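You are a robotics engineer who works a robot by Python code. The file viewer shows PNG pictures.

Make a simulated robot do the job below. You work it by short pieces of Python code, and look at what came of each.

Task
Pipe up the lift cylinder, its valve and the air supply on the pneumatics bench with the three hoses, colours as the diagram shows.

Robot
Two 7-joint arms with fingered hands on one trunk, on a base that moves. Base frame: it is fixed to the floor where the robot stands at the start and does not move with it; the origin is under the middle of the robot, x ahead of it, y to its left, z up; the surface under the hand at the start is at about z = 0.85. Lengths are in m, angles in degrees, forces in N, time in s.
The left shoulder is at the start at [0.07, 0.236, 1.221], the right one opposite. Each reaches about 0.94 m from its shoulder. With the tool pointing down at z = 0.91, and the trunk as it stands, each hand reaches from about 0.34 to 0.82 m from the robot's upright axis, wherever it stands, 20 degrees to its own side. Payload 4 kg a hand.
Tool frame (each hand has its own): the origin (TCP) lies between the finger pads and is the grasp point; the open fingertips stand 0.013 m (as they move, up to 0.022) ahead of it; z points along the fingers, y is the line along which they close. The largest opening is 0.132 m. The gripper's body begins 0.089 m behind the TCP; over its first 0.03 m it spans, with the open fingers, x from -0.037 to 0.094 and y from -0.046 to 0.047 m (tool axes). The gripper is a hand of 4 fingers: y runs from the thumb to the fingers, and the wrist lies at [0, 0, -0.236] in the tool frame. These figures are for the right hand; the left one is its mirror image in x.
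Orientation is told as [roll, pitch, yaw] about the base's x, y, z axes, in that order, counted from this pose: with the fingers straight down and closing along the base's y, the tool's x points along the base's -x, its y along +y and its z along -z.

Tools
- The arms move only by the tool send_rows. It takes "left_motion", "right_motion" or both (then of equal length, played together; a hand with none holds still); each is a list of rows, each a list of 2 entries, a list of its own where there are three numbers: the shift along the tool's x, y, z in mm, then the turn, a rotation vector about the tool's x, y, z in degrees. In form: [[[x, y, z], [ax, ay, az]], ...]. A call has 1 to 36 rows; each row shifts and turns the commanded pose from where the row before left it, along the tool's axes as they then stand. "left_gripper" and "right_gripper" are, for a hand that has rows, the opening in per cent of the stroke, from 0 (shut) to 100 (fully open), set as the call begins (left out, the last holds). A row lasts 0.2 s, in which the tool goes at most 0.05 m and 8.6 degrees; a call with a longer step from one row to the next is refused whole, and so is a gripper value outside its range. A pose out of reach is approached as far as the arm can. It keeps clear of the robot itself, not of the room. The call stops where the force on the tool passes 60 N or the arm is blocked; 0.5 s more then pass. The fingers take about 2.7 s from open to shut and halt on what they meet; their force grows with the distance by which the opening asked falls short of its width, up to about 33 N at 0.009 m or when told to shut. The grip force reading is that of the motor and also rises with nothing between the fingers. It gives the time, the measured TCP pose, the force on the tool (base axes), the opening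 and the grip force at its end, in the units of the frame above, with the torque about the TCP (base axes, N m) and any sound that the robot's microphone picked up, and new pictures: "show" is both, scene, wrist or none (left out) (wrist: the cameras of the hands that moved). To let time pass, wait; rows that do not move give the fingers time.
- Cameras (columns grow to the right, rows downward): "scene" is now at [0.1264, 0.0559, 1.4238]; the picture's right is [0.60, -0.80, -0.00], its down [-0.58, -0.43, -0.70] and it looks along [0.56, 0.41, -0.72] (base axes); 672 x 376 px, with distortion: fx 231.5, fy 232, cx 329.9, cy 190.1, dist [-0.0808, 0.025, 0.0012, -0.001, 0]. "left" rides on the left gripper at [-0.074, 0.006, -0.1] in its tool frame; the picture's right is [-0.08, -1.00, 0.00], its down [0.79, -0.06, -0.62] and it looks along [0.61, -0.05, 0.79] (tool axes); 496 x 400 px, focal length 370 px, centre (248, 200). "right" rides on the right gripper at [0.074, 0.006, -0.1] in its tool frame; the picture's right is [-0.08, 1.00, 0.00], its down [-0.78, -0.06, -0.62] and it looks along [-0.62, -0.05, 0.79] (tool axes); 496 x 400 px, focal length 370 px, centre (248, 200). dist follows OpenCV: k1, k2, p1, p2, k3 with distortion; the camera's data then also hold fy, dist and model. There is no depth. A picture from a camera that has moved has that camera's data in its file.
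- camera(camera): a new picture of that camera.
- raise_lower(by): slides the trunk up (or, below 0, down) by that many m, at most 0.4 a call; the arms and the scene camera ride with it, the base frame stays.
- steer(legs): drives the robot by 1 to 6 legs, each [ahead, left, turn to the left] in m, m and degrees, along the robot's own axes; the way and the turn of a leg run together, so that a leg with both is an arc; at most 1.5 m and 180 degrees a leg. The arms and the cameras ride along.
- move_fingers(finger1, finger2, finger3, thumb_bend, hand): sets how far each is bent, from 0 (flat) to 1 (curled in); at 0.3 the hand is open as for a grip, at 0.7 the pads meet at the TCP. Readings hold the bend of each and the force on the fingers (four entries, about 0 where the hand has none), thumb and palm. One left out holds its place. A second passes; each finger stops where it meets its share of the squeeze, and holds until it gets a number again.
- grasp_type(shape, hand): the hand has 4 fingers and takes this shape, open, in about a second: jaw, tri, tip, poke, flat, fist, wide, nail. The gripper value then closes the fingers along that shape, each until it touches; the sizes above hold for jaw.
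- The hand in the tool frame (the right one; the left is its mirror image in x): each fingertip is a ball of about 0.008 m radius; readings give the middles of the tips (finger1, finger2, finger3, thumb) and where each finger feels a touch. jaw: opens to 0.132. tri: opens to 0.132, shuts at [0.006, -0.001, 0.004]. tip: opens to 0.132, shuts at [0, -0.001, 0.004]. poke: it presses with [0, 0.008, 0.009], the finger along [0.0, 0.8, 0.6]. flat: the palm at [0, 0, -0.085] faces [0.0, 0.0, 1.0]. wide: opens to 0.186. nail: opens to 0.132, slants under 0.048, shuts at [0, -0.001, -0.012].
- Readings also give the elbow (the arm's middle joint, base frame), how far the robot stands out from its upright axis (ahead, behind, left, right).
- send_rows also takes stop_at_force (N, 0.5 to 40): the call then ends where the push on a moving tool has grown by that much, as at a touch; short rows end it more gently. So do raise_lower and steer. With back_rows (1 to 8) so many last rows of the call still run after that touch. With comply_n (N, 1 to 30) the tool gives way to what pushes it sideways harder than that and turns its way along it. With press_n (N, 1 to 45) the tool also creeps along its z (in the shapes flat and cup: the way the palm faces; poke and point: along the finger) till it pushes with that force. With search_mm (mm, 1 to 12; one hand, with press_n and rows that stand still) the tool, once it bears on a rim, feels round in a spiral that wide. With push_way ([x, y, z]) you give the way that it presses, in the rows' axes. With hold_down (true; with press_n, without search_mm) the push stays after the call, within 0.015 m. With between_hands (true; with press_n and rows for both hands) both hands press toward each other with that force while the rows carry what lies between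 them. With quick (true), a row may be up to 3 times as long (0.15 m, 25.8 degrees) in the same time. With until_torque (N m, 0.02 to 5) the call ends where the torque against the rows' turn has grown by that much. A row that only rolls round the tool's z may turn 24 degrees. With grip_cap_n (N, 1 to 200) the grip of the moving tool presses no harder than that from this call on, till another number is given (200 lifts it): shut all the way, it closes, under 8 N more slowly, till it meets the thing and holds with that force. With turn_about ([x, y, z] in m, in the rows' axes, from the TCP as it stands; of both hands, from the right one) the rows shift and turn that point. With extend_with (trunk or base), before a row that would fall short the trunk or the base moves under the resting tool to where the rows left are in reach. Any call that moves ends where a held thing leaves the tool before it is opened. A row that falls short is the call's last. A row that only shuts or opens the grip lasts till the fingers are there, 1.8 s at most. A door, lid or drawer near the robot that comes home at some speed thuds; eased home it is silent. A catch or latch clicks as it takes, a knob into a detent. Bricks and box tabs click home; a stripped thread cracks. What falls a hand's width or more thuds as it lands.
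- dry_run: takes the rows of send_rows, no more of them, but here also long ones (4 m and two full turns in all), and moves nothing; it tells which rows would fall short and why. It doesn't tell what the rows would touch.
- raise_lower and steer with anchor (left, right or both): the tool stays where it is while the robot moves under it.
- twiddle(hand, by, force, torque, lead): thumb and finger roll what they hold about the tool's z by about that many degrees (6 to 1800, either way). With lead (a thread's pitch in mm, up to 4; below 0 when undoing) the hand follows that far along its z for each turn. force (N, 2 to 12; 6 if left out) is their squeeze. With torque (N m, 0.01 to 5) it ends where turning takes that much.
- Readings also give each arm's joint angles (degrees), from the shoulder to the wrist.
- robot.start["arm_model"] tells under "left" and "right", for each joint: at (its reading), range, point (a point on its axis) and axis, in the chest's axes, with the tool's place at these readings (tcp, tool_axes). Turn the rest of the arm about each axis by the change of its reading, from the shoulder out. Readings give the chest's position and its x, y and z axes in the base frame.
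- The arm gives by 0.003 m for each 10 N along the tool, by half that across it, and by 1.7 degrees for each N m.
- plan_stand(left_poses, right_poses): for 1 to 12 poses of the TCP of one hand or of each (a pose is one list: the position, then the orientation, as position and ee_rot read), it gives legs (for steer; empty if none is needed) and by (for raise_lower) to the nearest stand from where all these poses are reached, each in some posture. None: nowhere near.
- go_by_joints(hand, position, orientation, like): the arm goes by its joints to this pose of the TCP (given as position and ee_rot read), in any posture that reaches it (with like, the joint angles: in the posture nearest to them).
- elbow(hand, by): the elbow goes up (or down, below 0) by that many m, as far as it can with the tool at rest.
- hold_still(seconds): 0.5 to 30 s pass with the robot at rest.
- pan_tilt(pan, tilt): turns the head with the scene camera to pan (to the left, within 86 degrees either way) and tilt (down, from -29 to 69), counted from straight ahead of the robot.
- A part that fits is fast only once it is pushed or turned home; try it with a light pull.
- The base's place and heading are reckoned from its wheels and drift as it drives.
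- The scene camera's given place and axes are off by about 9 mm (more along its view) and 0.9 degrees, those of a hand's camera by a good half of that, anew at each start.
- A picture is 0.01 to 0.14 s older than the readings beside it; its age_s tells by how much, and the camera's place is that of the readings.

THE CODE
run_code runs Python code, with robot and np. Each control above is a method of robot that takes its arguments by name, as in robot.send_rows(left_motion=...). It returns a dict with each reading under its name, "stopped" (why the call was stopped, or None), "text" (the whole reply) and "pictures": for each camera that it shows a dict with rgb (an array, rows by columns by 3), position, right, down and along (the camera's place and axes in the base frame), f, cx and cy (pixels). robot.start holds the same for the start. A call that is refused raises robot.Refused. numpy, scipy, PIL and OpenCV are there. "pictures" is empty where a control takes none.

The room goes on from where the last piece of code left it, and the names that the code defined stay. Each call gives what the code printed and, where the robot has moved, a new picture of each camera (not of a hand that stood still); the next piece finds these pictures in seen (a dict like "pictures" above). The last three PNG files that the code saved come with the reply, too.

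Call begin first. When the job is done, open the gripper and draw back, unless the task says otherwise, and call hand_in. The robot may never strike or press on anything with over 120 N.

Request:
begin()

```text
The code runs in /workdir/runs/start0.
clock: 0.0
left_position: [0.4186, 0.4341, 1.131]
left_ee_rot: [-0.1, 0.2, 0.0]
left_contact_force: [0.3, 0.5, -0.8]
left_moment: [-0.03, 0.02, -0.02]
left_width: 0.132
left_gripper_force: 0.1
left_shape: jaw
left_bend: [0.3, 0.3, 0.3, 0.3]
left_finger forces: [0.0, 0.0, 0.1, 0.0, 0.0, 0.1]
left_fingertips: [[-0.0229, 0.0734, 0.0048], [-0.0006, 0.0747, 0.0053], [0.0231, 0.0744, 0.0048], [-0.0003, -0.076, 0.0044]]
left_joint angles: [-4.1, 135.2, 10.1, 112.2, -72.7, 42.4, -145.1]
left_elbow: [0.1171, 0.4774, 1.4682]
right_position: [0.5133, 0.045, 1.098]
right_ee_rot: [-0.1, 0.0, 0.0]
right_contact_force: [0.1, 0.1, 0.3]
right_moment: [0.01, -0.06, -0.01]
right_width: 0.132
right_gripper_force: 0.1
right_shape: jaw
right_bend: [0.3, 0.3, 0.3, 0.3]
right_finger forces: [0.1, 0.0, 0.0, 0.0, 0.1, 0.2]
right_fingertips: [[0.0226, 0.073, 0.0043], [0.0003, 0.0737, 0.0052], [-0.0227, 0.0744, 0.0052], [-0.0002, -0.0757, 0.0042]]
right_joint angles: [123.7, 1.0, -103.1, 80.8, -83.7, 35.1, 77.9]
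right_elbow: [0.3627, -0.2116, 1.407]
trunk travel left (down, up): [-0.7, 0.24]
robot x, y, heading: [0.0002, -0.0004, 0.2]
stands out: [0.562, 0.288, 0.561, 0.296]
chest position: [0.0036, 0.003, 1.2204]
chest axes: [[1.0, 0.0, -0.0031], [0.0, 1.0, -0.0017], [0.0031, 0.0017, 1.0]]
head pan, tilt: [36.6, 45.7]
at 0 s; pictures: scene, right, left
```

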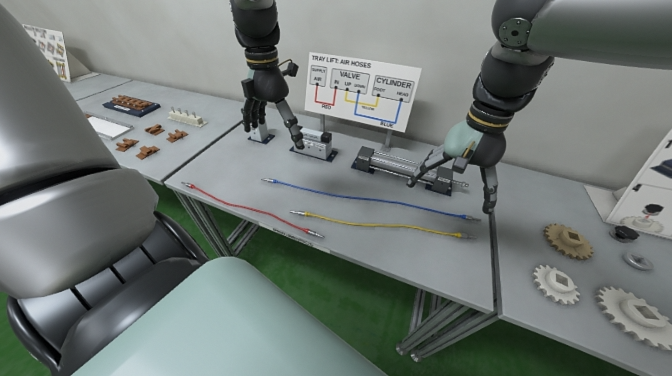

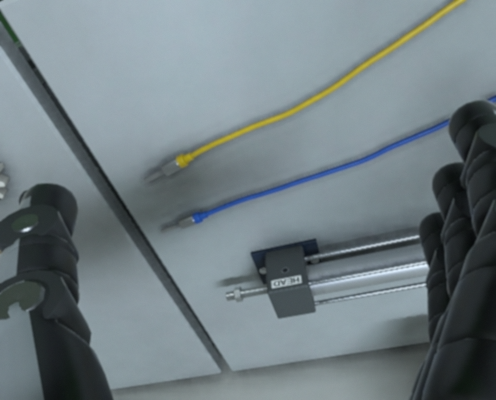

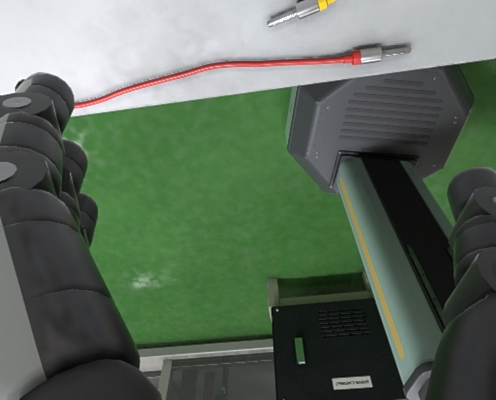

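```python
import numpy as np, cv2, json
from PIL import Image
s=robot.start
for k,v in s.items():
    if k not in('pictures','text'): print(k, v)
for k,p in s['pictures'].items():
    print(k,{a:(b if a!='rgb' else b.shape) for a,b in p.items()})
def save(img,name,scale=1,box=None):
    if box is not None:
        x0,y0,x1,y1=box; img=img[y0:y1,x0:x1]
    im=cv2.resize(img,None,fx=scale,fy=scale,interpolation=cv2.INTER_CUBIC)
    Image.fromarray(im).save(name)
save(s['pictures']['scene']['rgb'],'a.png',4,(160,30,500,280))
save(s['pictures']['scene']['rgb'],'b.png',8,(295,45,430,140))
```

```text
stopped None
clock 0.0
left_position [0.4186, 0.4341, 1.131]
left_ee_rot [-0.1, 0.2, 0.0]
left_contact_force [0.3, 0.5, -0.8]
left_moment [-0.03, 0.02, -0.02]
left_width 0.132
left_gripper_force 0.1
left_shape jaw
left_bend [0.3, 0.3, 0.3, 0.3]
left_finger forces [0.0, 0.0, 0.1, 0.0, 0.0, 0.1]
left_fingertips [[-0.0229, 0.0734, 0.0048], [-0.0006, 0.0747, 0.0053], [0.0231, 0.0744, 0.0048], [-0.0003, -0.076, 0.0044]]
left_joint angles [-4.1, 135.2, 10.1, 112.2, -72.7, 42.4, -145.1]
left_elbow [0.1171, 0.4774, 1.4682]
right_position [0.5133, 0.045, 1.098]
right_ee_rot [-0.1, 0.0, 0.0]
right_contact_force [0.1, 0.1, 0.3]
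right_moment [0.01, -0.06, -0.01]
right_width 0.132
right_gripper_force 0.1
right_shape jaw
right_bend [0.3, 0.3, 0.3, 0.3]
right_finger forces [0.1, 0.0, 0.0, 0.0, 0.1, 0.2]
right_fingertips [[0.0226, 0.073, 0.0043], [0.0003, 0.0737, 0.0052], [-0.0227, 0.0744, 0.0052], [-0.0002, -0.0757, 0.0042]]
right_joint angles [123.7, 1.0, -103.1, 80.8, -83.7, 35.1, 77.9]
right_elbow [0.3627, -0.2116, 1.407]
trunk travel left (down, up) [-0.7, 0.24]
robot x, y, heading [0.0002, -0.0004, 0.2]
stands out [0.562, 0.288, 0.561, 0.296]
chest position [0.0036, 0.003, 1.2204]
chest axes [[1.0, 0.0, -0.0031], [0.0, 1.0, -0.0017], [0.0031, 0.0017, 1.0]]
head pan, tilt [36.6, 45.7]
arm_model {'left': {'at': [-4.06, 135.21, 10.12, 112.24, -72.69, 42.4, -145.05], 'range': [[-66.0, 170.0], [-23.0, 147.0], [-147.0, 147.0], [2.0, 144.0], [-84.0, 84.0], [-115.0, 115.0], [-172.0, 172.0]], 'point': [[0.0663, 0.1601, 0.0008], [0.0663, 0.2334, 0.0009], [0.0713, 0.3067, 0.0748], [0.114, 0.4737, 0.2491], [0.379, 0.3857, 0.2098], [0.4096, 0.4293, 0.1521], [0.4099, 0.4294, 0.0971]], 'axis': [[0.0, -1.0, -0.0017], [0.9977, 0.0001, -0.0677], [-0.0481, -0.7032, -0.7093], [0.1284, 0.6999, -0.7026], [-0.4194, -0.6037, -0.678], [-0.8198, 0.5727, -0.0028], [-0.0052, -0.0025, 1.0]], 'slides': [False, False, False, False, False, False, False], 'tcp': [0.4108, 0.4299, -0.0842], 'tool_axes': [[-1.0, -0.0002, -0.0052], [-0.0002, 1.0, 0.0025], [0.0052, 0.0025, -1.0]]}, 'right': {'at': [123.7, 0.97, -103.13, 80.83, -83.67, 35.08, 77.9], 'range': [[-66.0, 170.0], [-23.0, 147.0], [-147.0, 147.0], [2.0, 144.0], [-84.0, 84.0], [-115.0, 115.0], [-172.0, 172.0]], 'point': [[0.0663, -0.1644, 0.0002], [0.0663, -0.2376, 0.0001], [0.1528, -0.2395, 0.0581], [0.359, -0.2133, 0.1881], [0.4599, 0.0499, 0.1819], [0.5044, 0.0406, 0.1179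], [0.5046, 0.0407, 0.0629]], 'axis': [[0.0, -1.0, -0.0017], [0.5574, 0.0015, -0.8302], [0.8301, -0.0179, 0.5573], [-0.5396, 0.2258, 0.8111], [0.7972, -0.1729, 0.5785], [0.2097, 0.9778, 0.0033], [0.0051, 0.0023, -1.0]], 'slides': [False, False, False, False, False, False, False], 'tcp': [0.5056, 0.0411, -0.1184], 'tool_axes': [[-1.0, 0.0001, -0.0051], [0.0001, 1.0, 0.0023], [0.0051, 0.0023, -1.0]]}}
scene {'position': array([0.1264, 0.0559, 1.4238]), 'right': array([ 5.957e-01, -8.032e-01, -4.000e-04]), 'down': array([-0.5772, -0.4277, -0.6957]), 'along': array([ 0.5586,  0.4146, -0.7184]), 'f': 231.5, 'cx': 329.9, 'cy': 190.1, 'fy': 232.0, 'dist': array([-0.0808,  0.025 ,  0.0012, -0.001 ,  0.    ]), 'model': 'radial', 'age_s': 0.045, 'rgb': (376, 672, 3)}
right {'position': array([0.44  , 0.0517, 1.199 ]), 'right': array([ 7.820e-02,  9.969e-01, -5.000e-04]), 'down': array([ 0.7856, -0.0614,  0.6157]), 'along': array([ 0.6138, -0.0486, -0.788 ]), 'f': 369.5, 'cx': 248.0, 'cy': 200.0, 'age_s': 0.027, 'rgb': (400, 496, 3)}
left {'position': array([0.4928, 0.44  , 1.2318]), 'right': array([ 0.0774, -0.997 ,  0.0023]), 'down': array([-0.7834, -0.0594,  0.6188]), 'along': array([-0.6167, -0.0498, -0.7856]), 'f': 369.5, 'cx': 248.0, 'cy': 200.0, 'age_s': 0.051, 'rgb': (400, 496, 3)}
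at 0 s; pictures: a.png, b.png
```

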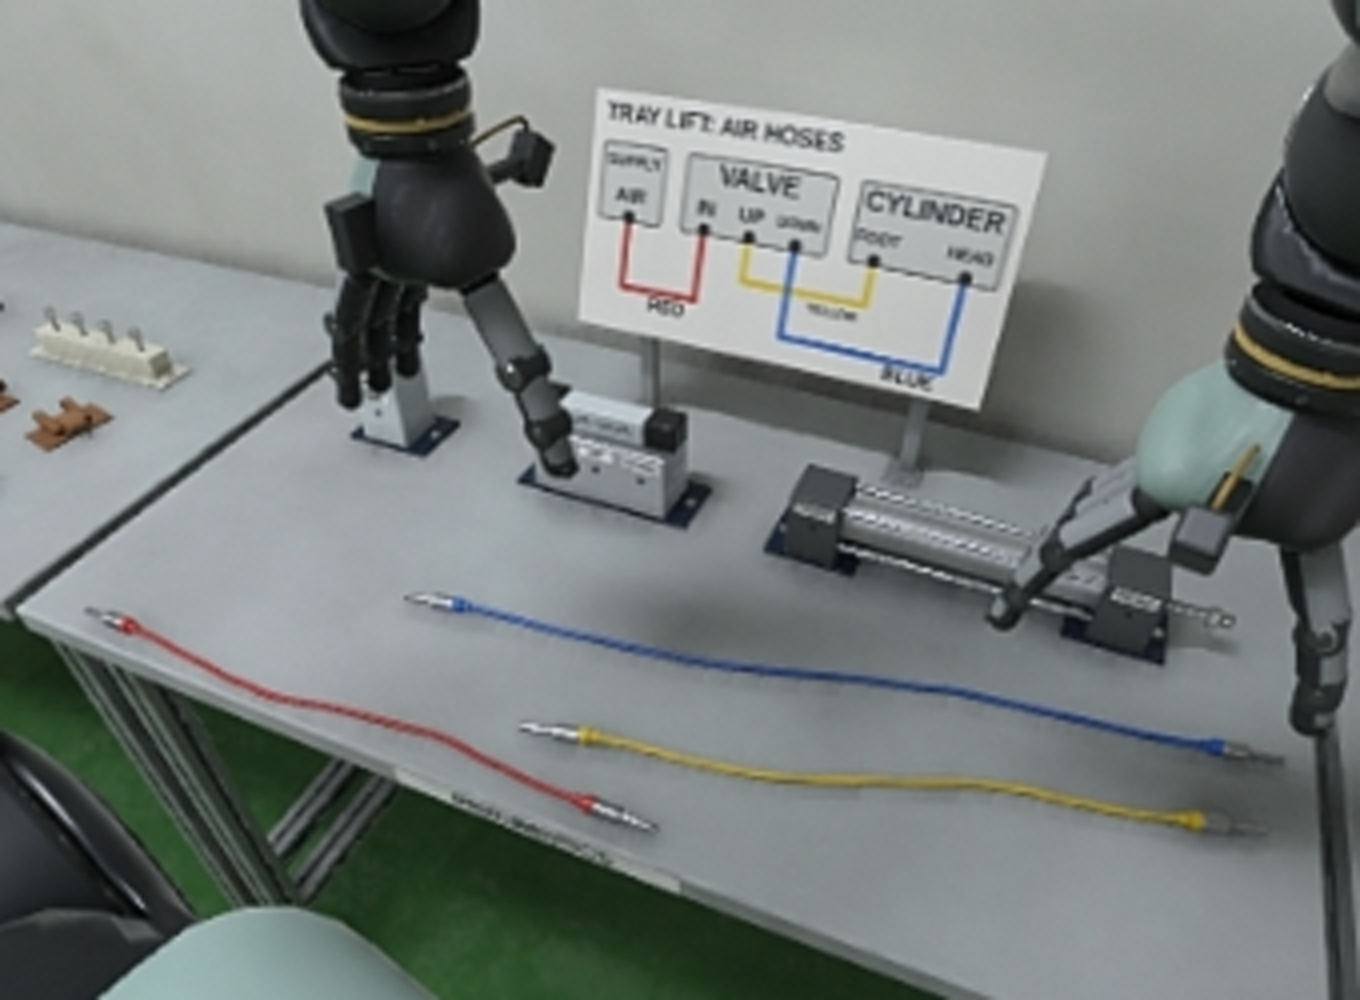

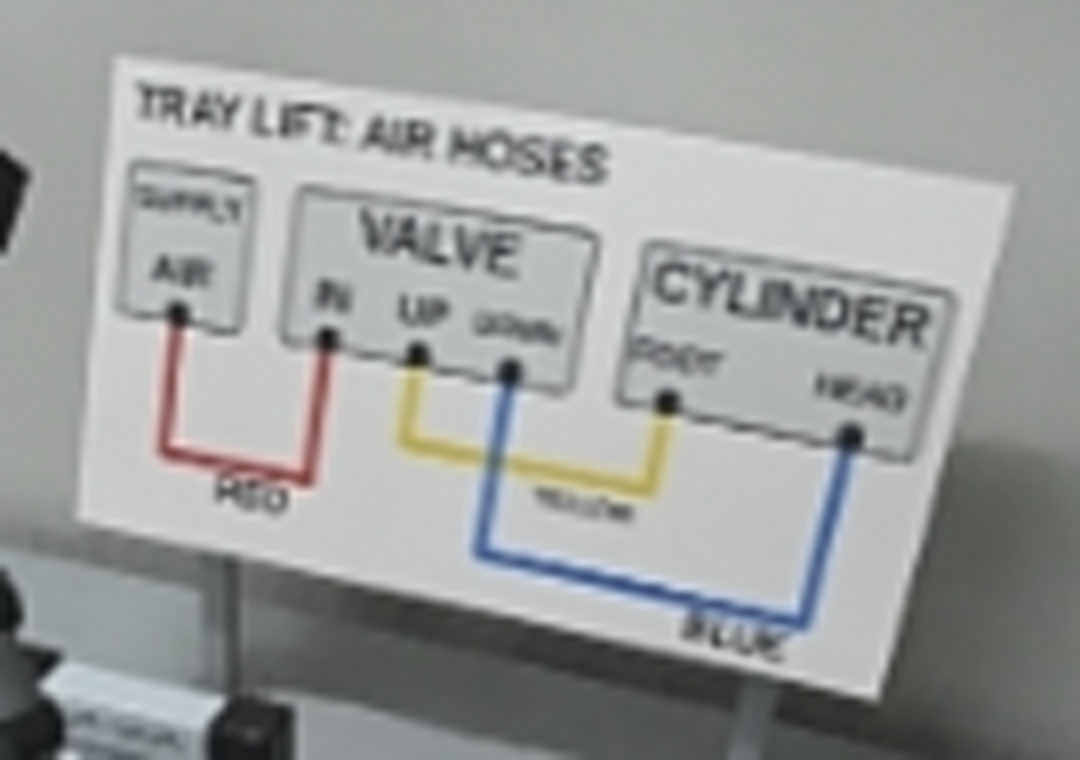

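```python
from scipy.spatial.transform import Rotation as Rot
np.set_printoptions(precision=4,suppress=True,linewidth=160)
def ray(p,u,v):
    if 'dist' in p and p.get('dist') is not None:
        K=np.array([[p['f'],0,p['cx']],[0,p.get('fy',p['f']),p['cy']],[0,0,1.]])
        x,y=cv2.undistortPointsIter(np.array([[[u,v]]],float),K,np.array(p['dist'],float),None,None,(3,100,1e-9))[0,0]
    else:
        x=(u-p['cx'])/p['f']; y=(v-p['cy'])/p['f']
    d=np.array(p['along'])+x*np.array(p['right'])+y*np.array(p['down'])
    return np.array(p['position'],float), d/np.linalg.norm(d)
def onz(p,u,v,z=0.85):
    o,d=ray(p,u,v); return o+d*(z-o[2])/d[2]
def proj(p,X):
    X=np.atleast_2d(X)-np.array(p['position'])
    c=np.stack([X@np.array(p['right']),X@np.array(p['down']),X@np.array(p['along'])],1)
    x=c[:,0]/c[:,2]; y=c[:,1]/c[:,2]
    if 'dist' in p and p.get('dist') is not None:
        k1,k2,p1,p2,k3=p['dist']; r2=x*x+y*y; f=1+k1*r2+k2*r2*r2+k3*r2**3
        x,y=x*f+2*p1*x*y+p2*(r2+2*x*x), y*f+p1*(r2+2*y*y)+2*p2*x*y
    return np.stack([p['cx']+p['f']*x,p['cy']+p.get('fy',p['f'])*y],1).squeeze()
def tri(obs):
    A=np.zeros((3,3));b=np.zeros(3)
    for p,u,v in obs:
        o,d=ray(p,u,v);M=np.eye(3)-np.outer(d,d);A+=M;b+=M@o
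    X=np.linalg.solve(A,b)
    return X,[ (proj(p,X)-[u,v]).round(1).tolist() for p,u,v in obs]
P0=s['pictures']
sc=P0['scene']
def c4(x,y): return (160+(x+.5)/4-.5,30+(y+.5)/4-.5)
for n,(x,y,z) in dict(redL_tip=(87,610,.856),redL_col=(127,626,.856),redR_col=(587,803,.856),redR_tip=(657,828,.856),
  yelL_tip=(520,727,.856),yelL_col=(587,736,.856),yelR_col=(1192,820,.856),yelR_tip=(1268,830,.856),
  bluL_tip=(405,597,.856),bluL_col=(460,604,.856),bluR_col=(1215,746,.856),bluR_tip=(1283,762,.856),
  supL=(350,436,.85),supR=(421,456,.85),supRB=(460,423,.85),valL=(517,483,.85),valR=(686,528,.85),valRB=(713,485,.85),cylL=(765,551,.85),cylR=(1164,662,.85),
  tabFL=(18,612,.85),tabF=(900,980,.85),tabBL=(335,365,.85),tabBR=(1320,720,.85),sign=(900,480,.85)).items():
    print(n,onz(sc,*c4(x,y),z))
print(onz(sc,494,312),onz(sc,540,333))
print('right cam', onz(P0['right'],147,180,.856),onz(P0['right'],183,160,.856),onz(P0['right'],163,228,.856),onz(P0['right'],200,216,.856))
print('left cam', onz(P0['left'],410,49,.856),onz(P0['left'],354,57,.856),onz(P0['left'],268,22,.856),onz(P0['left'],325,3,.856))
save(P0['right']['rgb'],'a.png',3);save(P0['left']['rgb'],'b.png',5,(250,0,430,100))
```

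```text
redL_tip [0.2787 0.8427 0.856 ]
redL_col [0.2901 0.7925 0.856 ]
redR_col [0.3953 0.3413 0.856 ]
redR_tip [0.4089 0.2871 0.856 ]
yelL_tip [0.418 0.43  0.856]
yelL_col [0.4426 0.3818 0.856 ]
yelR_col [ 0.646  -0.0271  0.856 ]
yelR_tip [ 0.671  -0.0768  0.856 ]
bluL_tip [0.4649 0.6172 0.856 ]
bluL_col [0.4882 0.5702 0.856 ]
bluR_col [ 0.7276 -0.0229  0.856 ]
bluR_tip [ 0.744  -0.0722  0.856 ]
supL [0.6094 0.8753 0.85  ]
supR [0.6297 0.78   0.85  ]
supRB [0.7002 0.793  0.85  ]
valL [0.6555 0.661  0.85  ]
valR [0.7001 0.4756 0.85  ]
valRB [0.7735 0.4949 0.85  ]
cylL [0.7171 0.3945 0.85  ]
cylR [0.8019 0.0377 0.85  ]
tabFL [0.239 0.903 0.85 ]
tabF [0.4137 0.0934 0.85  ]
tabBL [0.7012 1.0185 0.85  ]
tabBR [ 0.8155 -0.09    0.85  ]
sign [0.8985 0.3432 0.85  ]
[ 0.4828 -0.164   0.85  ] [ 0.4966 -0.2596  0.85  ]
right cam [ 0.6697 -0.081   0.856 ] [ 0.6467 -0.0355  0.856 ] [ 0.7433 -0.0791  0.856 ] [ 0.7273 -0.0297  0.856 ]
left cam [0.3977 0.2724 0.856 ] [0.3859 0.3252 0.856 ] [0.4113 0.4139 0.856 ] [0.4312 0.3639 0.856 ]
at 0 s; pictures: a.png, b.png
```

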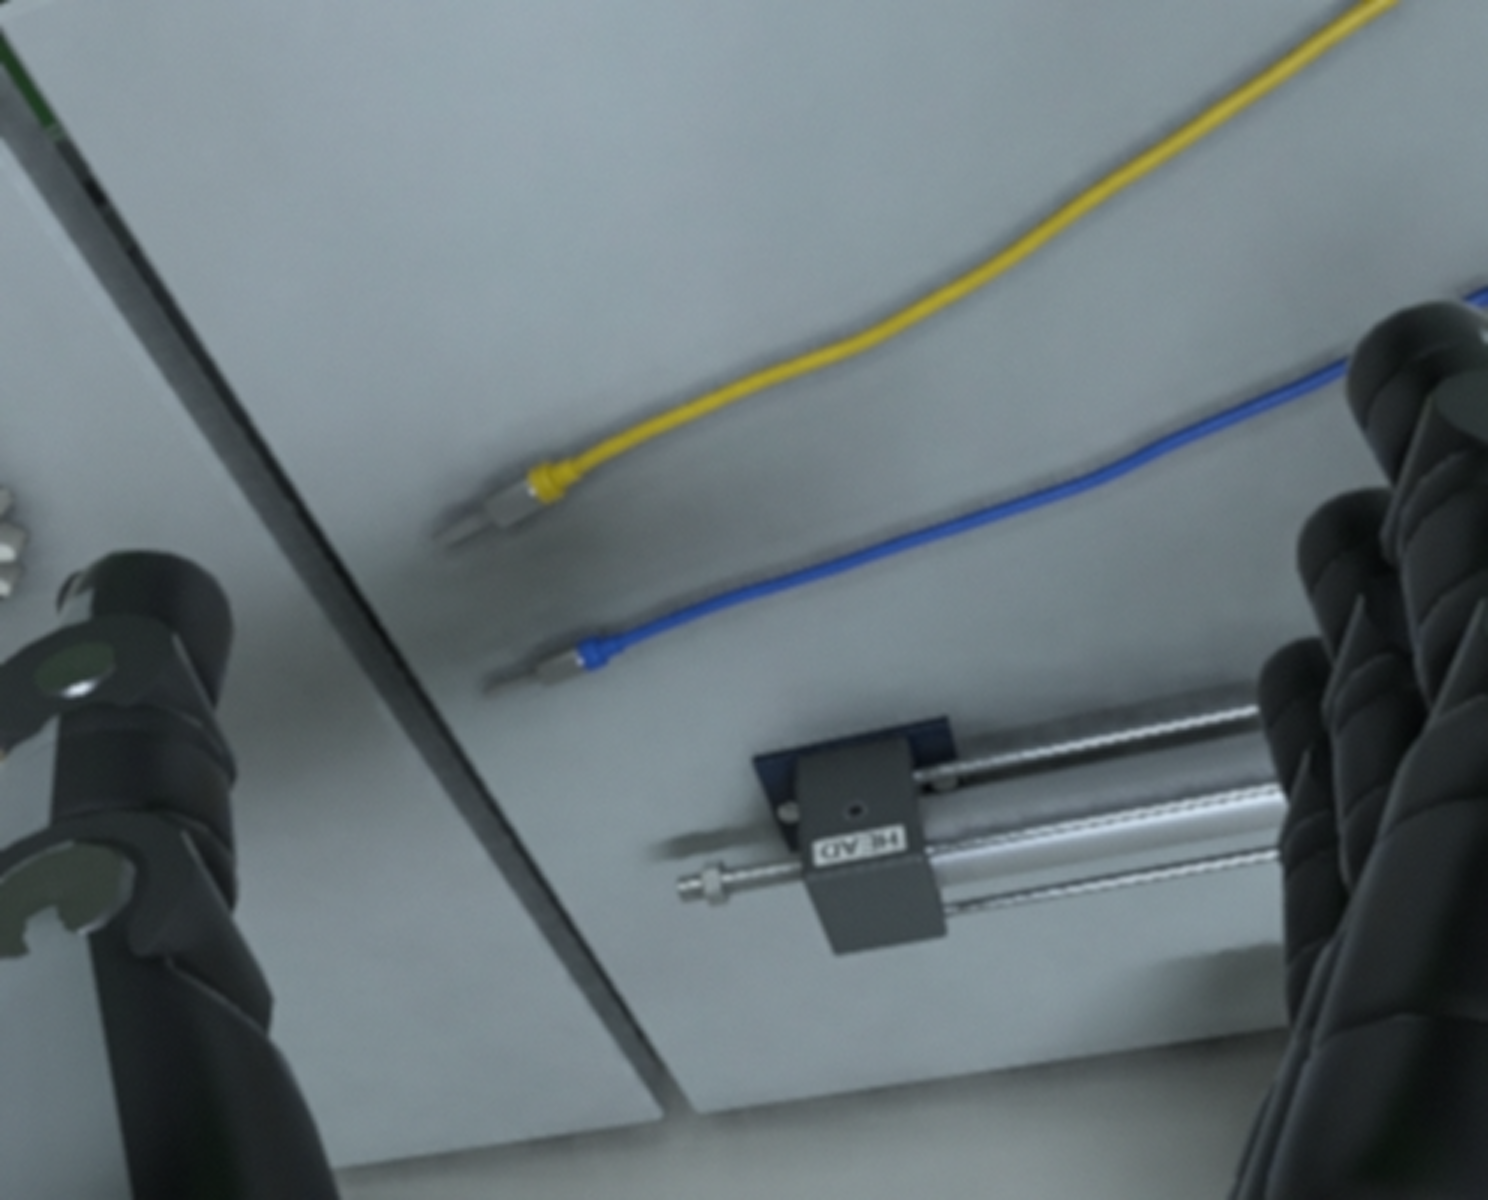

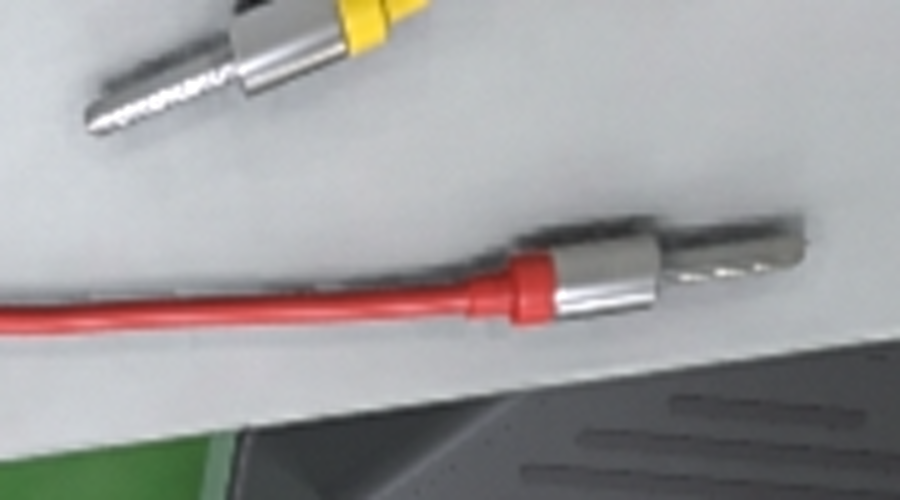

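```python
last=dict(s)
def keep(r):
    global last
    last=r
    return r
def brief(r,h=None):
    out=f"t={r.get('clock')} stopped={r['stopped']}"
    for hh in (['left','right'] if h is None else [h]):
        out+=f"\n {hh}: p={r[hh+'_position']} rot={r[hh+'_ee_rot']} F={r[hh+'_contact_force']} M={r[hh+'_moment']} w={r[hh+'_width']} gf={r[hh+'_gripper_force']} j={r[hh+'_joint angles']}"
    print(out)
r=keep(robot.steer(legs=[[0,0,13.2],[0.07,0.28,0]]))
print(r['text'])
r=keep(robot.pan_tilt(pan=0,tilt=45))
save(r['pictures']['scene']['rgb'],'a.png',2.5)
```

```text
clock: 3.3
left_position: [0.315, 0.7985, 1.1305]
left_ee_rot: [-0.2, 0.1, 13.1]
left_contact_force: [-0.5, 0.2, 0.3]
left_moment: [-0.01, 0.01, 0.05]
left_width: 0.132
left_gripper_force: 0.0
left_shape: jaw
left_bend: [0.3, 0.3, 0.3, 0.3]
left_finger forces: [0.1, 0.1, 0.1, 0.1, 0.0, 0.0]
left_fingertips: [[-0.0229, 0.0734, 0.0048], [-0.0006, 0.0747, 0.0053], [0.0231, 0.0744, 0.0048], [-0.0003, -0.076, 0.0044]]
left_joint angles: [-4.1, 135.2, 10.0, 112.2, -72.7, 42.5, -145.1]
left_elbow: [0.0161, 0.7683, 1.4685]
right_position: [0.4929, 0.4408, 1.0996]
right_ee_rot: [-0.2, 0.1, 13.0]
right_contact_force: [0.4, -0.4, 0.0]
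right_moment: [-0.05, 0.0, 0.0]
right_width: 0.132
right_gripper_force: 0.0
right_shape: jaw
right_bend: [0.3, 0.3, 0.3, 0.3]
right_finger forces: [0.0, 0.1, 0.0, 0.0, 0.1, 0.0]
right_fingertips: [[0.0226, 0.073, 0.0043], [0.0003, 0.0737, 0.0052], [-0.0227, 0.0744, 0.0052], [-0.0002, -0.0757, 0.0042]]
right_joint angles: [123.7, 0.8, -103.2, 80.7, -83.8, 35.2, 77.8]
right_elbow: [0.4038, 0.1595, 1.4064]
trunk travel left (down, up): [-0.7, 0.24]
robot x, y, heading: [0.0063, 0.2814, 13.1]
stands out: [0.562, 0.288, 0.563, 0.295]
chest position: [0.0071, 0.2844, 1.2203]
chest axes: [[0.9746, 0.2238, -0.0032], [-0.2238, 0.9746, -0.0026], [0.0025, 0.0033, 1.0]]
head pan, tilt: [36.6, 45.7]
at 5 s; pictures: scene, right, left, a.png
```

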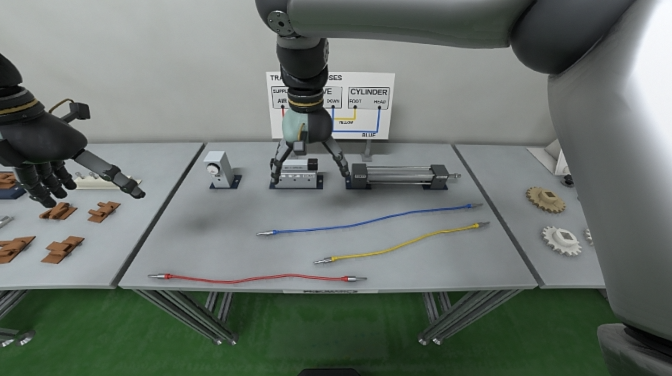

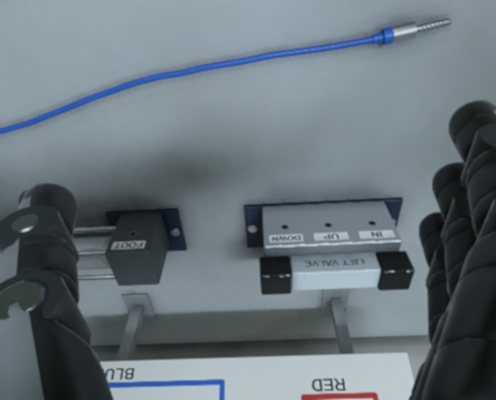

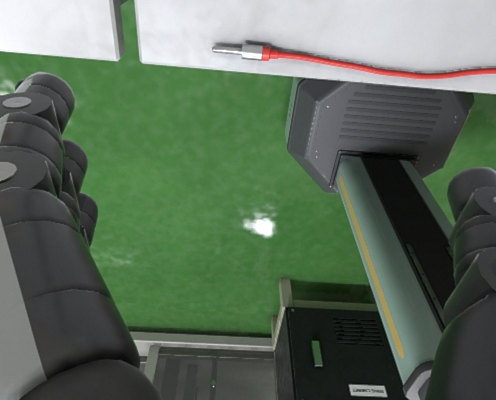

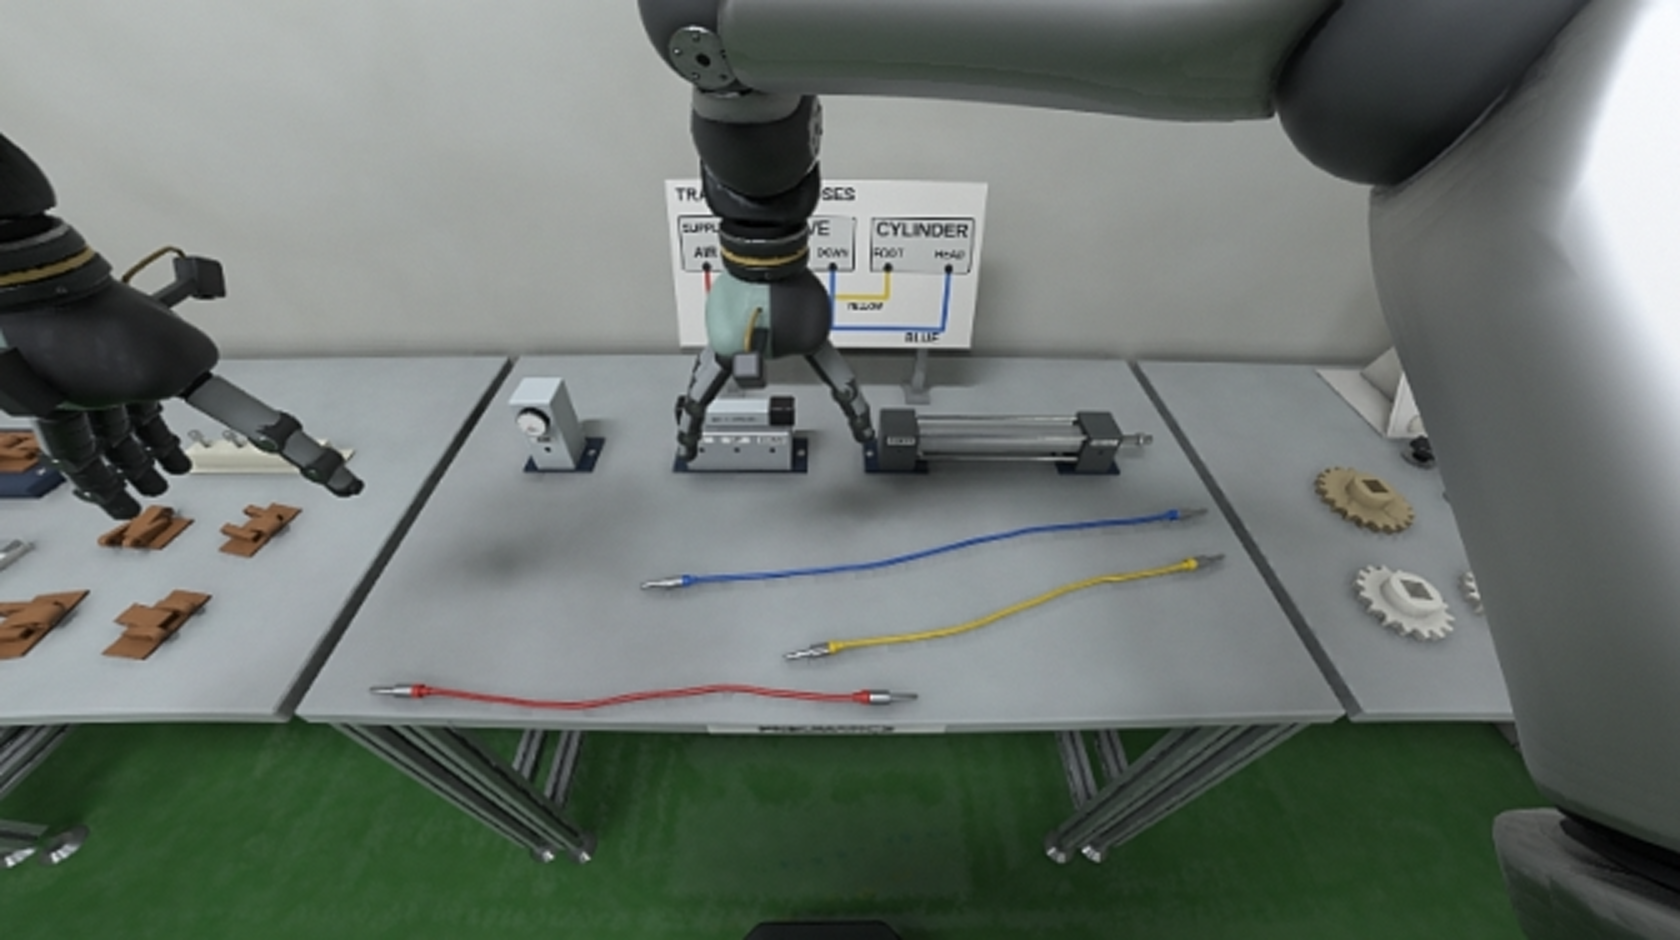

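```python
R0=np.diag([-1.,1,-1])
def Rof(e): return Rot.from_euler('xyz',e,degrees=True).as_matrix()@R0
def eof(R): return Rot.from_matrix(R@R0.T).as_euler('xyz',degrees=True)
def pose(h,r=None):
    r=r or last
    return np.array(r[h+'_position'],float),Rof(r[h+'_ee_rot'])
TH=13.2
Wv=np.array([np.cos(np.radians(TH)),np.sin(np.radians(TH)),0]);Uv=np.array([-Wv[1],Wv[0],0]);Zv=np.array([0,0,1.])
Bm=np.stack([Wv,Uv,Zv],1)
def B(w,u,z): return Bm@np.array([w,u,z],float)
def toB(X): return np.array(X)@Bm
def mkrows(p0,Ra,p1,Rb,step=0.03,astep=6,n=None):
    rv=Rot.from_matrix(Ra.T@Rb).as_rotvec()
    if n is None: n=max(1,int(np.ceil(np.linalg.norm(p1-p0)/step)),int(np.ceil(np.degrees(np.linalg.norm(rv))/astep)))
    rows=[];R=Ra.copy();dR=Rot.from_rotvec(rv/n).as_matrix()
    for i in range(n):
        rows.append([(R.T@(p1-p0)/n*1000).tolist(),np.degrees(rv/n).tolist()]);R=R@dR
    return rows
Z=[[0,0,0],[0,0,0]]
def pathrows(h,wps,step=0.03,astep=6,start=None):
    p,R=start or pose(h);rows=[]
    for q,Q in wps:
        q=p if q is None else np.array(q,float);Q=R if Q is None else Q
        rows+=mkrows(p,R,q,Q,step,astep);p,R=q,Q
    return rows
def send(h,rows,grip=None,**kw):
    r=None
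    for i in range(0,len(rows),36):
        a={h+'_motion':rows[i:i+36]}
        if grip is not None: a[h+'_gripper']=grip
        r=keep(robot.send_rows(**a,**kw))
        if r['stopped']: print('STOP',r['stopped']);break
    return r
def go(h,wps,step=0.03,astep=6,**kw):
    return send(h,pathrows(h,wps,step,astep),**kw)
def Ry(yaw,pitch=0,roll=0):
    # yaw relative to bench; pitch about the yawed y axis
    return Rot.from_euler('z',yaw+TH,degrees=True).as_matrix()@Rot.from_euler('y',pitch,degrees=True).as_matrix()@Rot.from_euler('x',roll,degrees=True).as_matrix()@R0
def cam(c):
    r=robot.camera(camera=c); p=r['pictures'][c]; return p
def st(h,r=None):
    r=r or last
    p,R=pose(h,r); e=eof(Bm.T@R)
    print(f"{h}: wuz={toB(p)} e={e.round(1)} F={toB(r[h+'_contact_force']).round(1)} M={toB(r[h+'_moment']).round(2)} w={r[h+'_width']} gf={r[h+'_gripper_force']} ff={r[h+'_finger forces']} j={r[h+'_joint angles']}")
S1=seen['scene'];R1=seen['right'];L1=seen['left']
ims=[]
for sh in ['tri','tip','nail']:
    r=keep(robot.grasp_type(shape=sh,hand='right'))
    print(sh,r['right_fingertips'],r['right_width'])
    r=send('right',[Z]*12,grip=11)
    print(sh,r['right_fingertips'],r['right_width'],r['right_bend'])
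    a=cam('right')['rgb'];b=cam('scene')['rgb']
    ims.append(np.hstack([a,cv2.resize(b[100:200,250:374],(496,400),interpolation=cv2.INTER_CUBIC)]))
save(np.vstack(ims),'a.png',1.3)
print(r['text'])
```

```text
tri [[0.0226, 0.073, 0.0043], [0.0003, 0.0737, 0.0052], [-0.0234, 0.1004, -0.0098], [-0.0003, -0.0752, 0.0047]] 0.1321
tri [[0.0226, 0.0149, 0.0049], [-0.0003, 0.0141, 0.0046], [-0.0237, 0.101, -0.0093], [-0.0006, -0.0169, 0.0029]] 0.0156 [0.66, 0.66, 0.02, 0.65]
tip [[0.0228, 0.0951, -0.006], [0.0001, 0.0722, 0.0062], [-0.0237, 0.101, -0.0093], [-0.0001, -0.0721, 0.0048]] 0.1304
tip [[0.023, 0.1014, -0.0104], [0.0003, 0.0148, 0.005], [-0.0237, 0.101, -0.0093], [0.0003, -0.0174, 0.0038]] 0.0139 [0.02, 0.66, 0.02, 0.66]
nail [[0.023, 0.1014, -0.0104], [-0.0005, 0.0736, 0.0058], [-0.0237, 0.101, -0.0093], [0.0001, -0.0724, 0.0049]] 0.1315
nail [[0.0225, 0.1011, -0.0105], [0.0001, 0.0155, -0.011], [-0.023, 0.1028, -0.0124], [-0.0002, -0.0171, -0.0131]] 0.0147 [0.02, 0.71, 0.01, 0.55]
clock: 23.5
left_position: [0.3155, 0.797, 1.1314]
left_ee_rot: [-0.1, 0.1, 13.0]
left_contact_force: [-0.8, -0.1, -0.1]
left_mean force: [0.03, -0.04, -0.17]
left_moment: [-0.03, -0.01, -0.02]
left_width: 0.132
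left_gripper_force: 0.0
left_shape: jaw
left_bend: [0.3, 0.3, 0.3, 0.3]
left_finger forces: [0.1, 0.0, 0.1, 0.0, 0.0, 0.0]
left_fingertips: [[-0.0229, 0.0734, 0.0048], [-0.0006, 0.0747, 0.0053], [0.0231, 0.0744, 0.0048], [-0.0003, -0.076, 0.0044]]
left_joint angles: [-4.1, 135.2, 10.1, 112.2, -72.7, 42.4, -145.2]
left_elbow: [0.0161, 0.7683, 1.4685]
right_position: [0.4935, 0.4385, 1.1]
right_ee_rot: [-0.1, 0.1, 12.9]
right_contact_force: [0.7, -0.4, 0.7]
right_mean force: [0.13, -0.18, -0.13]
right_moment: [-0.02, -0.01, -0.02]
right_width: 0.0147
right_gripper_force: 0.1
right_shape: nail
right_bend: [0.02, 0.71, 0.01, 0.55]
right_finger forces: [0.0, 0.0, 0.0, 0.0, 0.0, 0.0]
right_fingertips: [[0.0225, 0.1011, -0.0105], [0.0001, 0.0155, -0.011], [-0.023, 0.1028, -0.0124], [-0.0002, -0.0171, -0.0131]]
right_joint angles: [123.8, 1.2, -102.9, 81.3, -83.8, 35.1, 78.2]
right_elbow: [0.4077, 0.157, 1.4115]
right joints allow a turn about the tool's z of: [90.0, -280.0]
trunk travel left (down, up): [-0.7, 0.24]
robot x, y, heading: [0.0063, 0.2815, 13.1]
stands out: [0.56, 0.288, 0.561, 0.297]
chest position: [0.0071, 0.2837, 1.2199]
chest axes: [[0.9747, 0.2237, -0.0031], [-0.2237, 0.9747, -0.0017], [0.0026, 0.0024, 1.0]]
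head pan, tilt: [-0.1, 45.1]
at 24 s; pictures: scene, right, a.png
```

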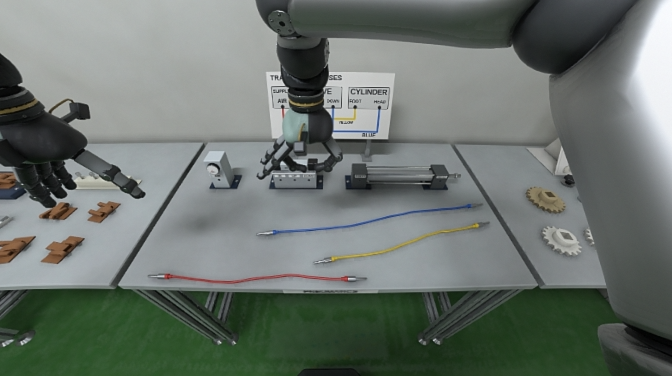

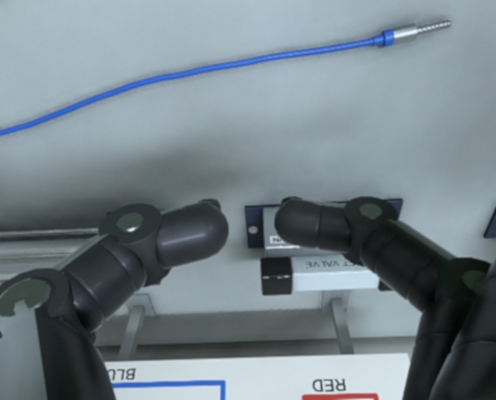

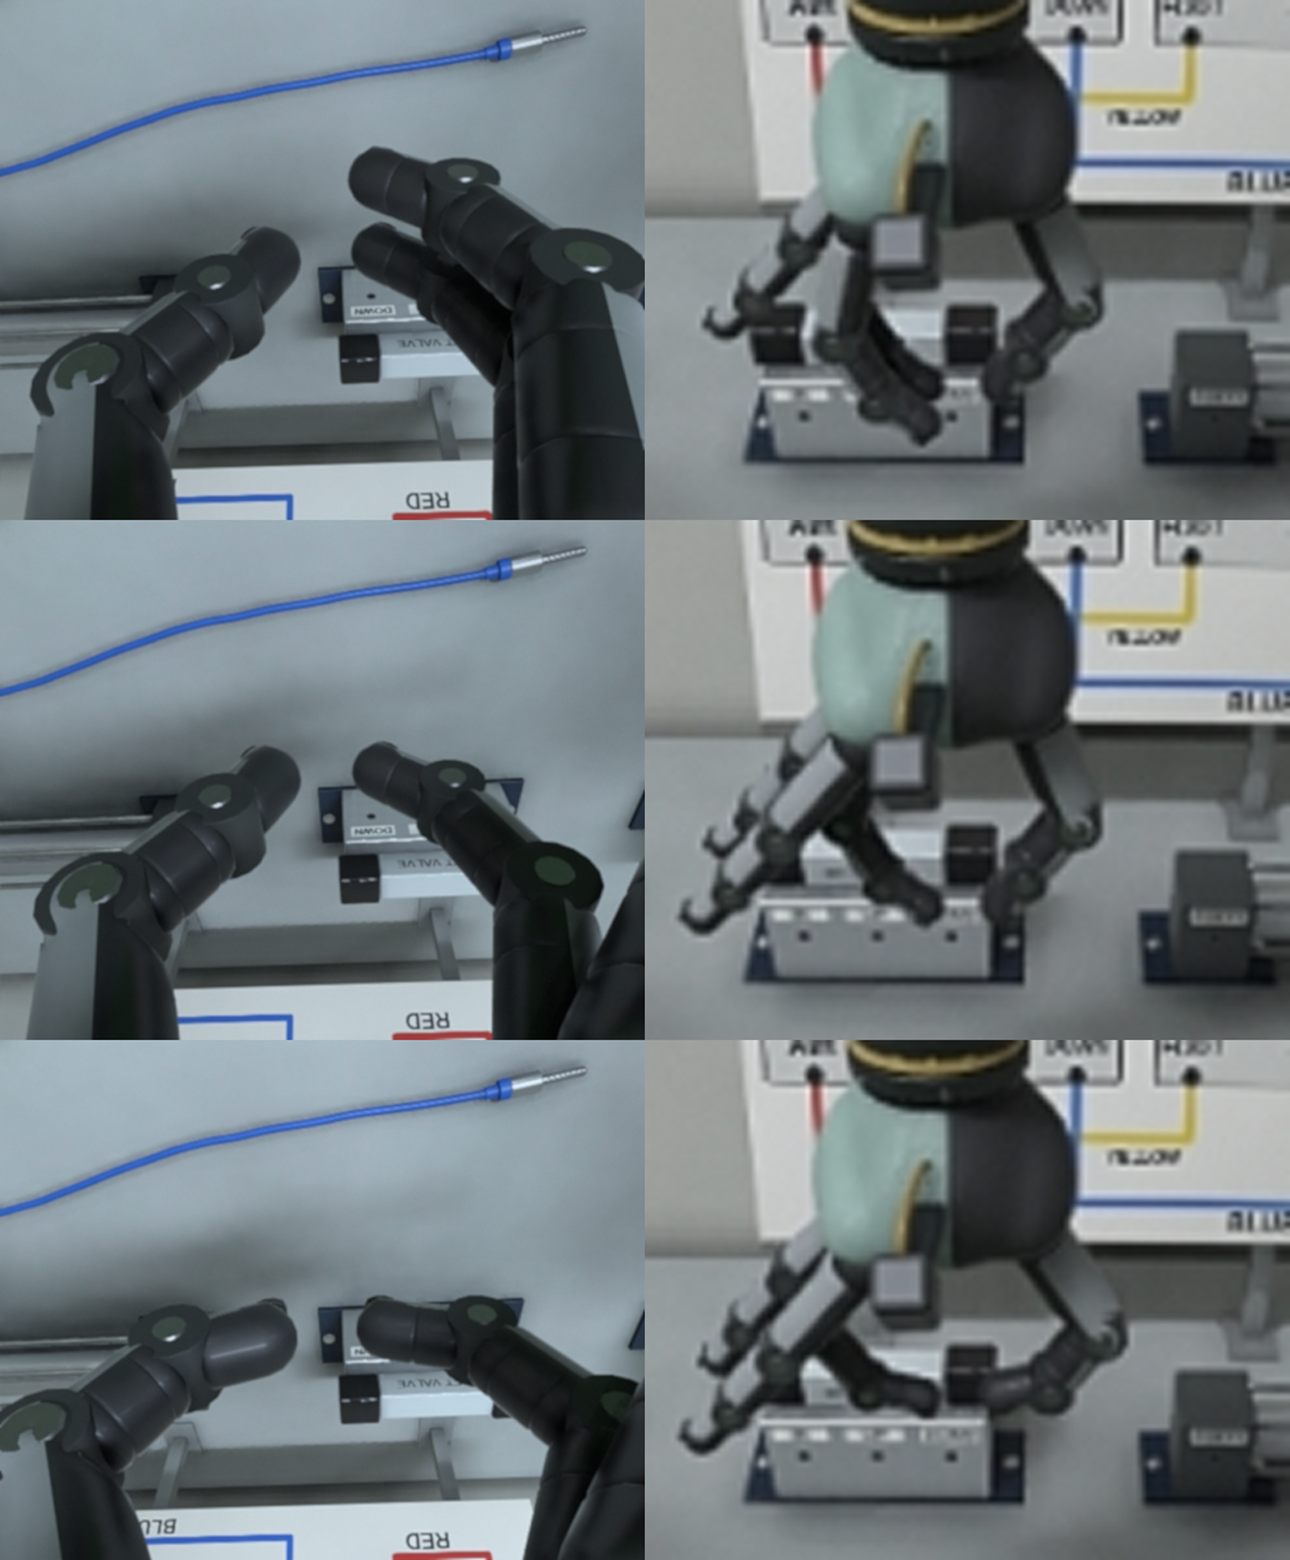

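```python
r=keep(robot.grasp_type(shape='tip',hand='right'))
def c25(x,y): return ((x+.5)/2.5-.5,(y+.5)/2.5-.5)
def ca(x,y): # in last mosaic, scene crop, row 2
    return (250+((x+.5)/1.3-496)/4-.5,100+((y+.5)/1.3-400)/4-.5)
for n,a,b in [('IN',(804,937),(372.5,223)),('UP',(877,937),(328.5,225)),('DOWN',(951,937),(285,227))]:
    X,e=tri([(S1,*ca(*a)),(R1,*b)]);print(n,toB(X),e)
X,e=tri([(S1,*c25(548,449)),(sc,*c4(378,413))]);print('AIR',toB(X),e)
for n,(x,y) in dict(rLt=(371,691),rLc=(420,691),rRc=(864,696),rRt=(917,696),yLt=(784,658),yLc=(834,647),yRc=(1192,564),yRt=(1224,558),bLt=(641,586),bLc=(686,580),bRc=(1175,515),bRt=(1207,511)).items():
    print(n,toB(onz(S1,*c25(x,y),.857)))
print(toB(onz(R1,450,21,.857)),toB(onz(R1,388,36,.857)))
print('robot',toB([0.0063,0.2815,0]))
st('left');st('right')
def dry(h,wps):
    p,R=pose(h);rows=[]
    for q,Q in wps:
        rows+=mkrows(p,R,np.array(q),Q,n=2);p,R=np.array(q),Q
    r=robot.dry_run(**{h+'_motion':rows});print(r['text'][:600]);return r
r=dry('right',[(B(.68,.36,.95),Ry(0,-30)),(B(.78,.36,.89),Ry(0,-30))])
print(r.keys())
print(Ry(0,-30))
```

```text
IN [0.7903 0.4375 0.8925] [[0.3, 0.2], [1.0, 0.5]]
UP [0.7772 0.3867 0.9051] [[0.4, 0.0], [1.2, 0.0]]
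DOWN [0.768  0.3393 0.9138] [[0.1, -0.1], [0.4, -0.2]]
AIR [0.7685 0.6369 0.9143] [[-0.2, 0.7], [0.3, -0.5]]
rLt [0.4634 0.7465 0.857 ]
rLc [0.4645 0.6933 0.857 ]
rRc [0.4636 0.2326 0.857 ]
rRt [0.463  0.1788 0.857 ]
yLt [0.5059 0.3153 0.857 ]
yLc [0.5185 0.2621 0.857 ]
yRc [ 0.6222 -0.1834  0.857 ]
yRt [ 0.6305 -0.2299  0.857 ]
bLt [0.5965 0.487  0.857 ]
bLc [0.6051 0.4352 0.857 ]
bRc [ 0.7021 -0.1962  0.857 ]
bRt [ 0.7087 -0.2449  0.857 ]
[0.5955 0.4868 0.857 ] [0.6034 0.4361 0.857 ]
robot [0.0704 0.2726 0.    ]
left: wuz=[0.4892 0.7039 1.1314] e=[-0.1  0.1 -0.2] F=[0.  0.2 0.1] M=[-0.01  0.    0.03] w=0.132 gf=0.1 ff=[0.0, 0.1, 0.0, 0.0, 0.0, 0.0] j=[-4.1, 135.2, 10.1, 112.2, -72.7, 42.4, -145.2]
right: wuz=[0.5806 0.3142 1.1   ] e=[-0.1  0.1 -0.3] F=[ 1.4  0.2 -0.1] M=[ 0.02 -0.01 -0.01] w=0.132 gf=0.1 ff=[0.0, 0.0, 0.0, 0.0, 0.0, 0.1] j=[123.8, 1.2, -102.9, 81.3, -83.8, 35.1, 78.2]
every row is in reach
right fingertips at the last pose, as now bent (base frame): [[0.628, 0.621, 0.887], [0.663, 0.599, 0.884], [0.666, 0.632, 0.911], [0.696, 0.458, 0.885]]
dict_keys(['stopped', 'text', 'every row is in reach', 'right fingertips at the last pose, as now bent (base frame)', 'pictures'])
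[[-0.8431 -0.2284  0.4868]
 [-0.1978  0.9736  0.1142]
 [-0.5     0.     -0.866 ]]
at 24 s; pictures: scene, right
```

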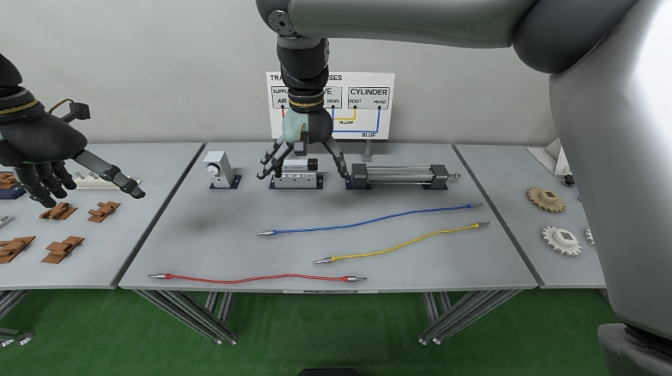

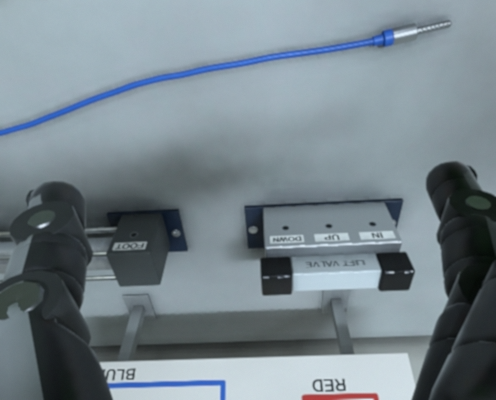

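```python
def snap(h):
    r=robot.camera(camera=h); p=dict(r['pictures'][h])
    if h+'_position' in r: keep(r)
    if h!='scene': p['tp'],p['tR']=pose(h)
    return p
views=[]
for pos,e in [((.70,.39,1.0),(0,-10,0)),((.71,.39,.92),(0,-30,0)),((.72,.35,.95),(30,-30,0)),((.72,.43,.95),(-25,-30,0)),((.70,.39,.96),(0,-25,20)),((.66,.39,.93),(0,-42,0))]:
    r=go('right',[(B(*pos),Ry(*e))]);r=keep(robot.hold_still(seconds=0.5));st('right')
    views.append(snap('right'))
print(robot.camera(camera='right').keys())
def mosaic(ps,name,cols=3,scale=1,flip=False):
    ims=[(p['rgb'] if isinstance(p,dict) else p) for p in ps]
    if flip: ims=[i[::-1,::-1] for i in ims]
    while len(ims)%cols: ims.append(np.zeros_like(ims[0]))
    save(np.vstack([np.hstack(ims[i:i+cols]) for i in range(0,len(ims),cols)]),name,scale)
mosaic(views,'a.png')
```

```text
right: wuz=[0.7007 0.3883 1.0002] e=[-0.3 -9.8 -0. ] F=[ 0.3 -0.4  0.3] M=[-0.   -0.02 -0.03] w=0.1321 gf=0.1 ff=[0.0, 0.0, 0.0, 0.0, 0.0, 0.1] j=[113.8, -19.8, -122.8, 50.2, -68.0, 33.4, 72.6]
right: wuz=[0.7097 0.3912 0.9185] e=[  0.1 -30.2  -0. ] F=[-1.3 -0.3  0.4] M=[-0.03 -0.    0.01] w=0.1321 gf=0.0 ff=[0.0, 0.0, 0.0, 0.1, 0.1, 0.1] j=[107.8, -14.4, -121.6, 72.8, -59.2, -3.5, 89.4]
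right: wuz=[0.7194 0.3507 0.9499] e=[  0.1 -30.2  29.9] F=[ 0.2 -0.8  0.1] M=[ 0.01  0.04 -0.01] w=0.1321 gf=0.1 ff=[0.0, 0.0, 0.0, 0.0, 0.1, 0.0] j=[111.4, 4.3, -120.8, 87.0, -44.0, -2.0, 55.7]
right: wuz=[0.719  0.4161 0.9504] e=[  0.2 -30.  -15.2] F=[ 0.   0.  -0.5] M=[ 0.02 -0.01 -0.01] w=0.1321 gf=0.1 ff=[0.0, 0.1, 0.0, 0.0, 0.1, 0.1] j=[94.3, -22.9, -95.0, 43.1, -83.0, -22.0, 80.2]
right: wuz=[0.7004 0.3887 0.9607] e=[ 19.8 -24.8   0.2] F=[ 0.7 -0.5 -0.8] M=[ 0.03  0.02 -0.02] w=0.1321 gf=0.1 ff=[0.1, 0.0, 0.1, 0.0, 0.1, 0.1] j=[92.0, 9.0, -90.4, 83.6, -63.2, -15.1, 66.4]
right: wuz=[0.6606 0.3903 0.93  ] e=[ -0.1 -41.9   0.2] F=[-0.1  0.   0.6] M=[-0.01  0.   -0.01] w=0.1321 gf=0.1 ff=[0.0, 0.1, 0.1, 0.0, 0.0, 0.0] j=[98.6, -9.6, -106.5, 87.5, -77.8, -32.6, 98.1]
dict_keys(['stopped', 'text', 'taken', 'pictures'])
at 38 s; pictures: scene, right, a.png
```

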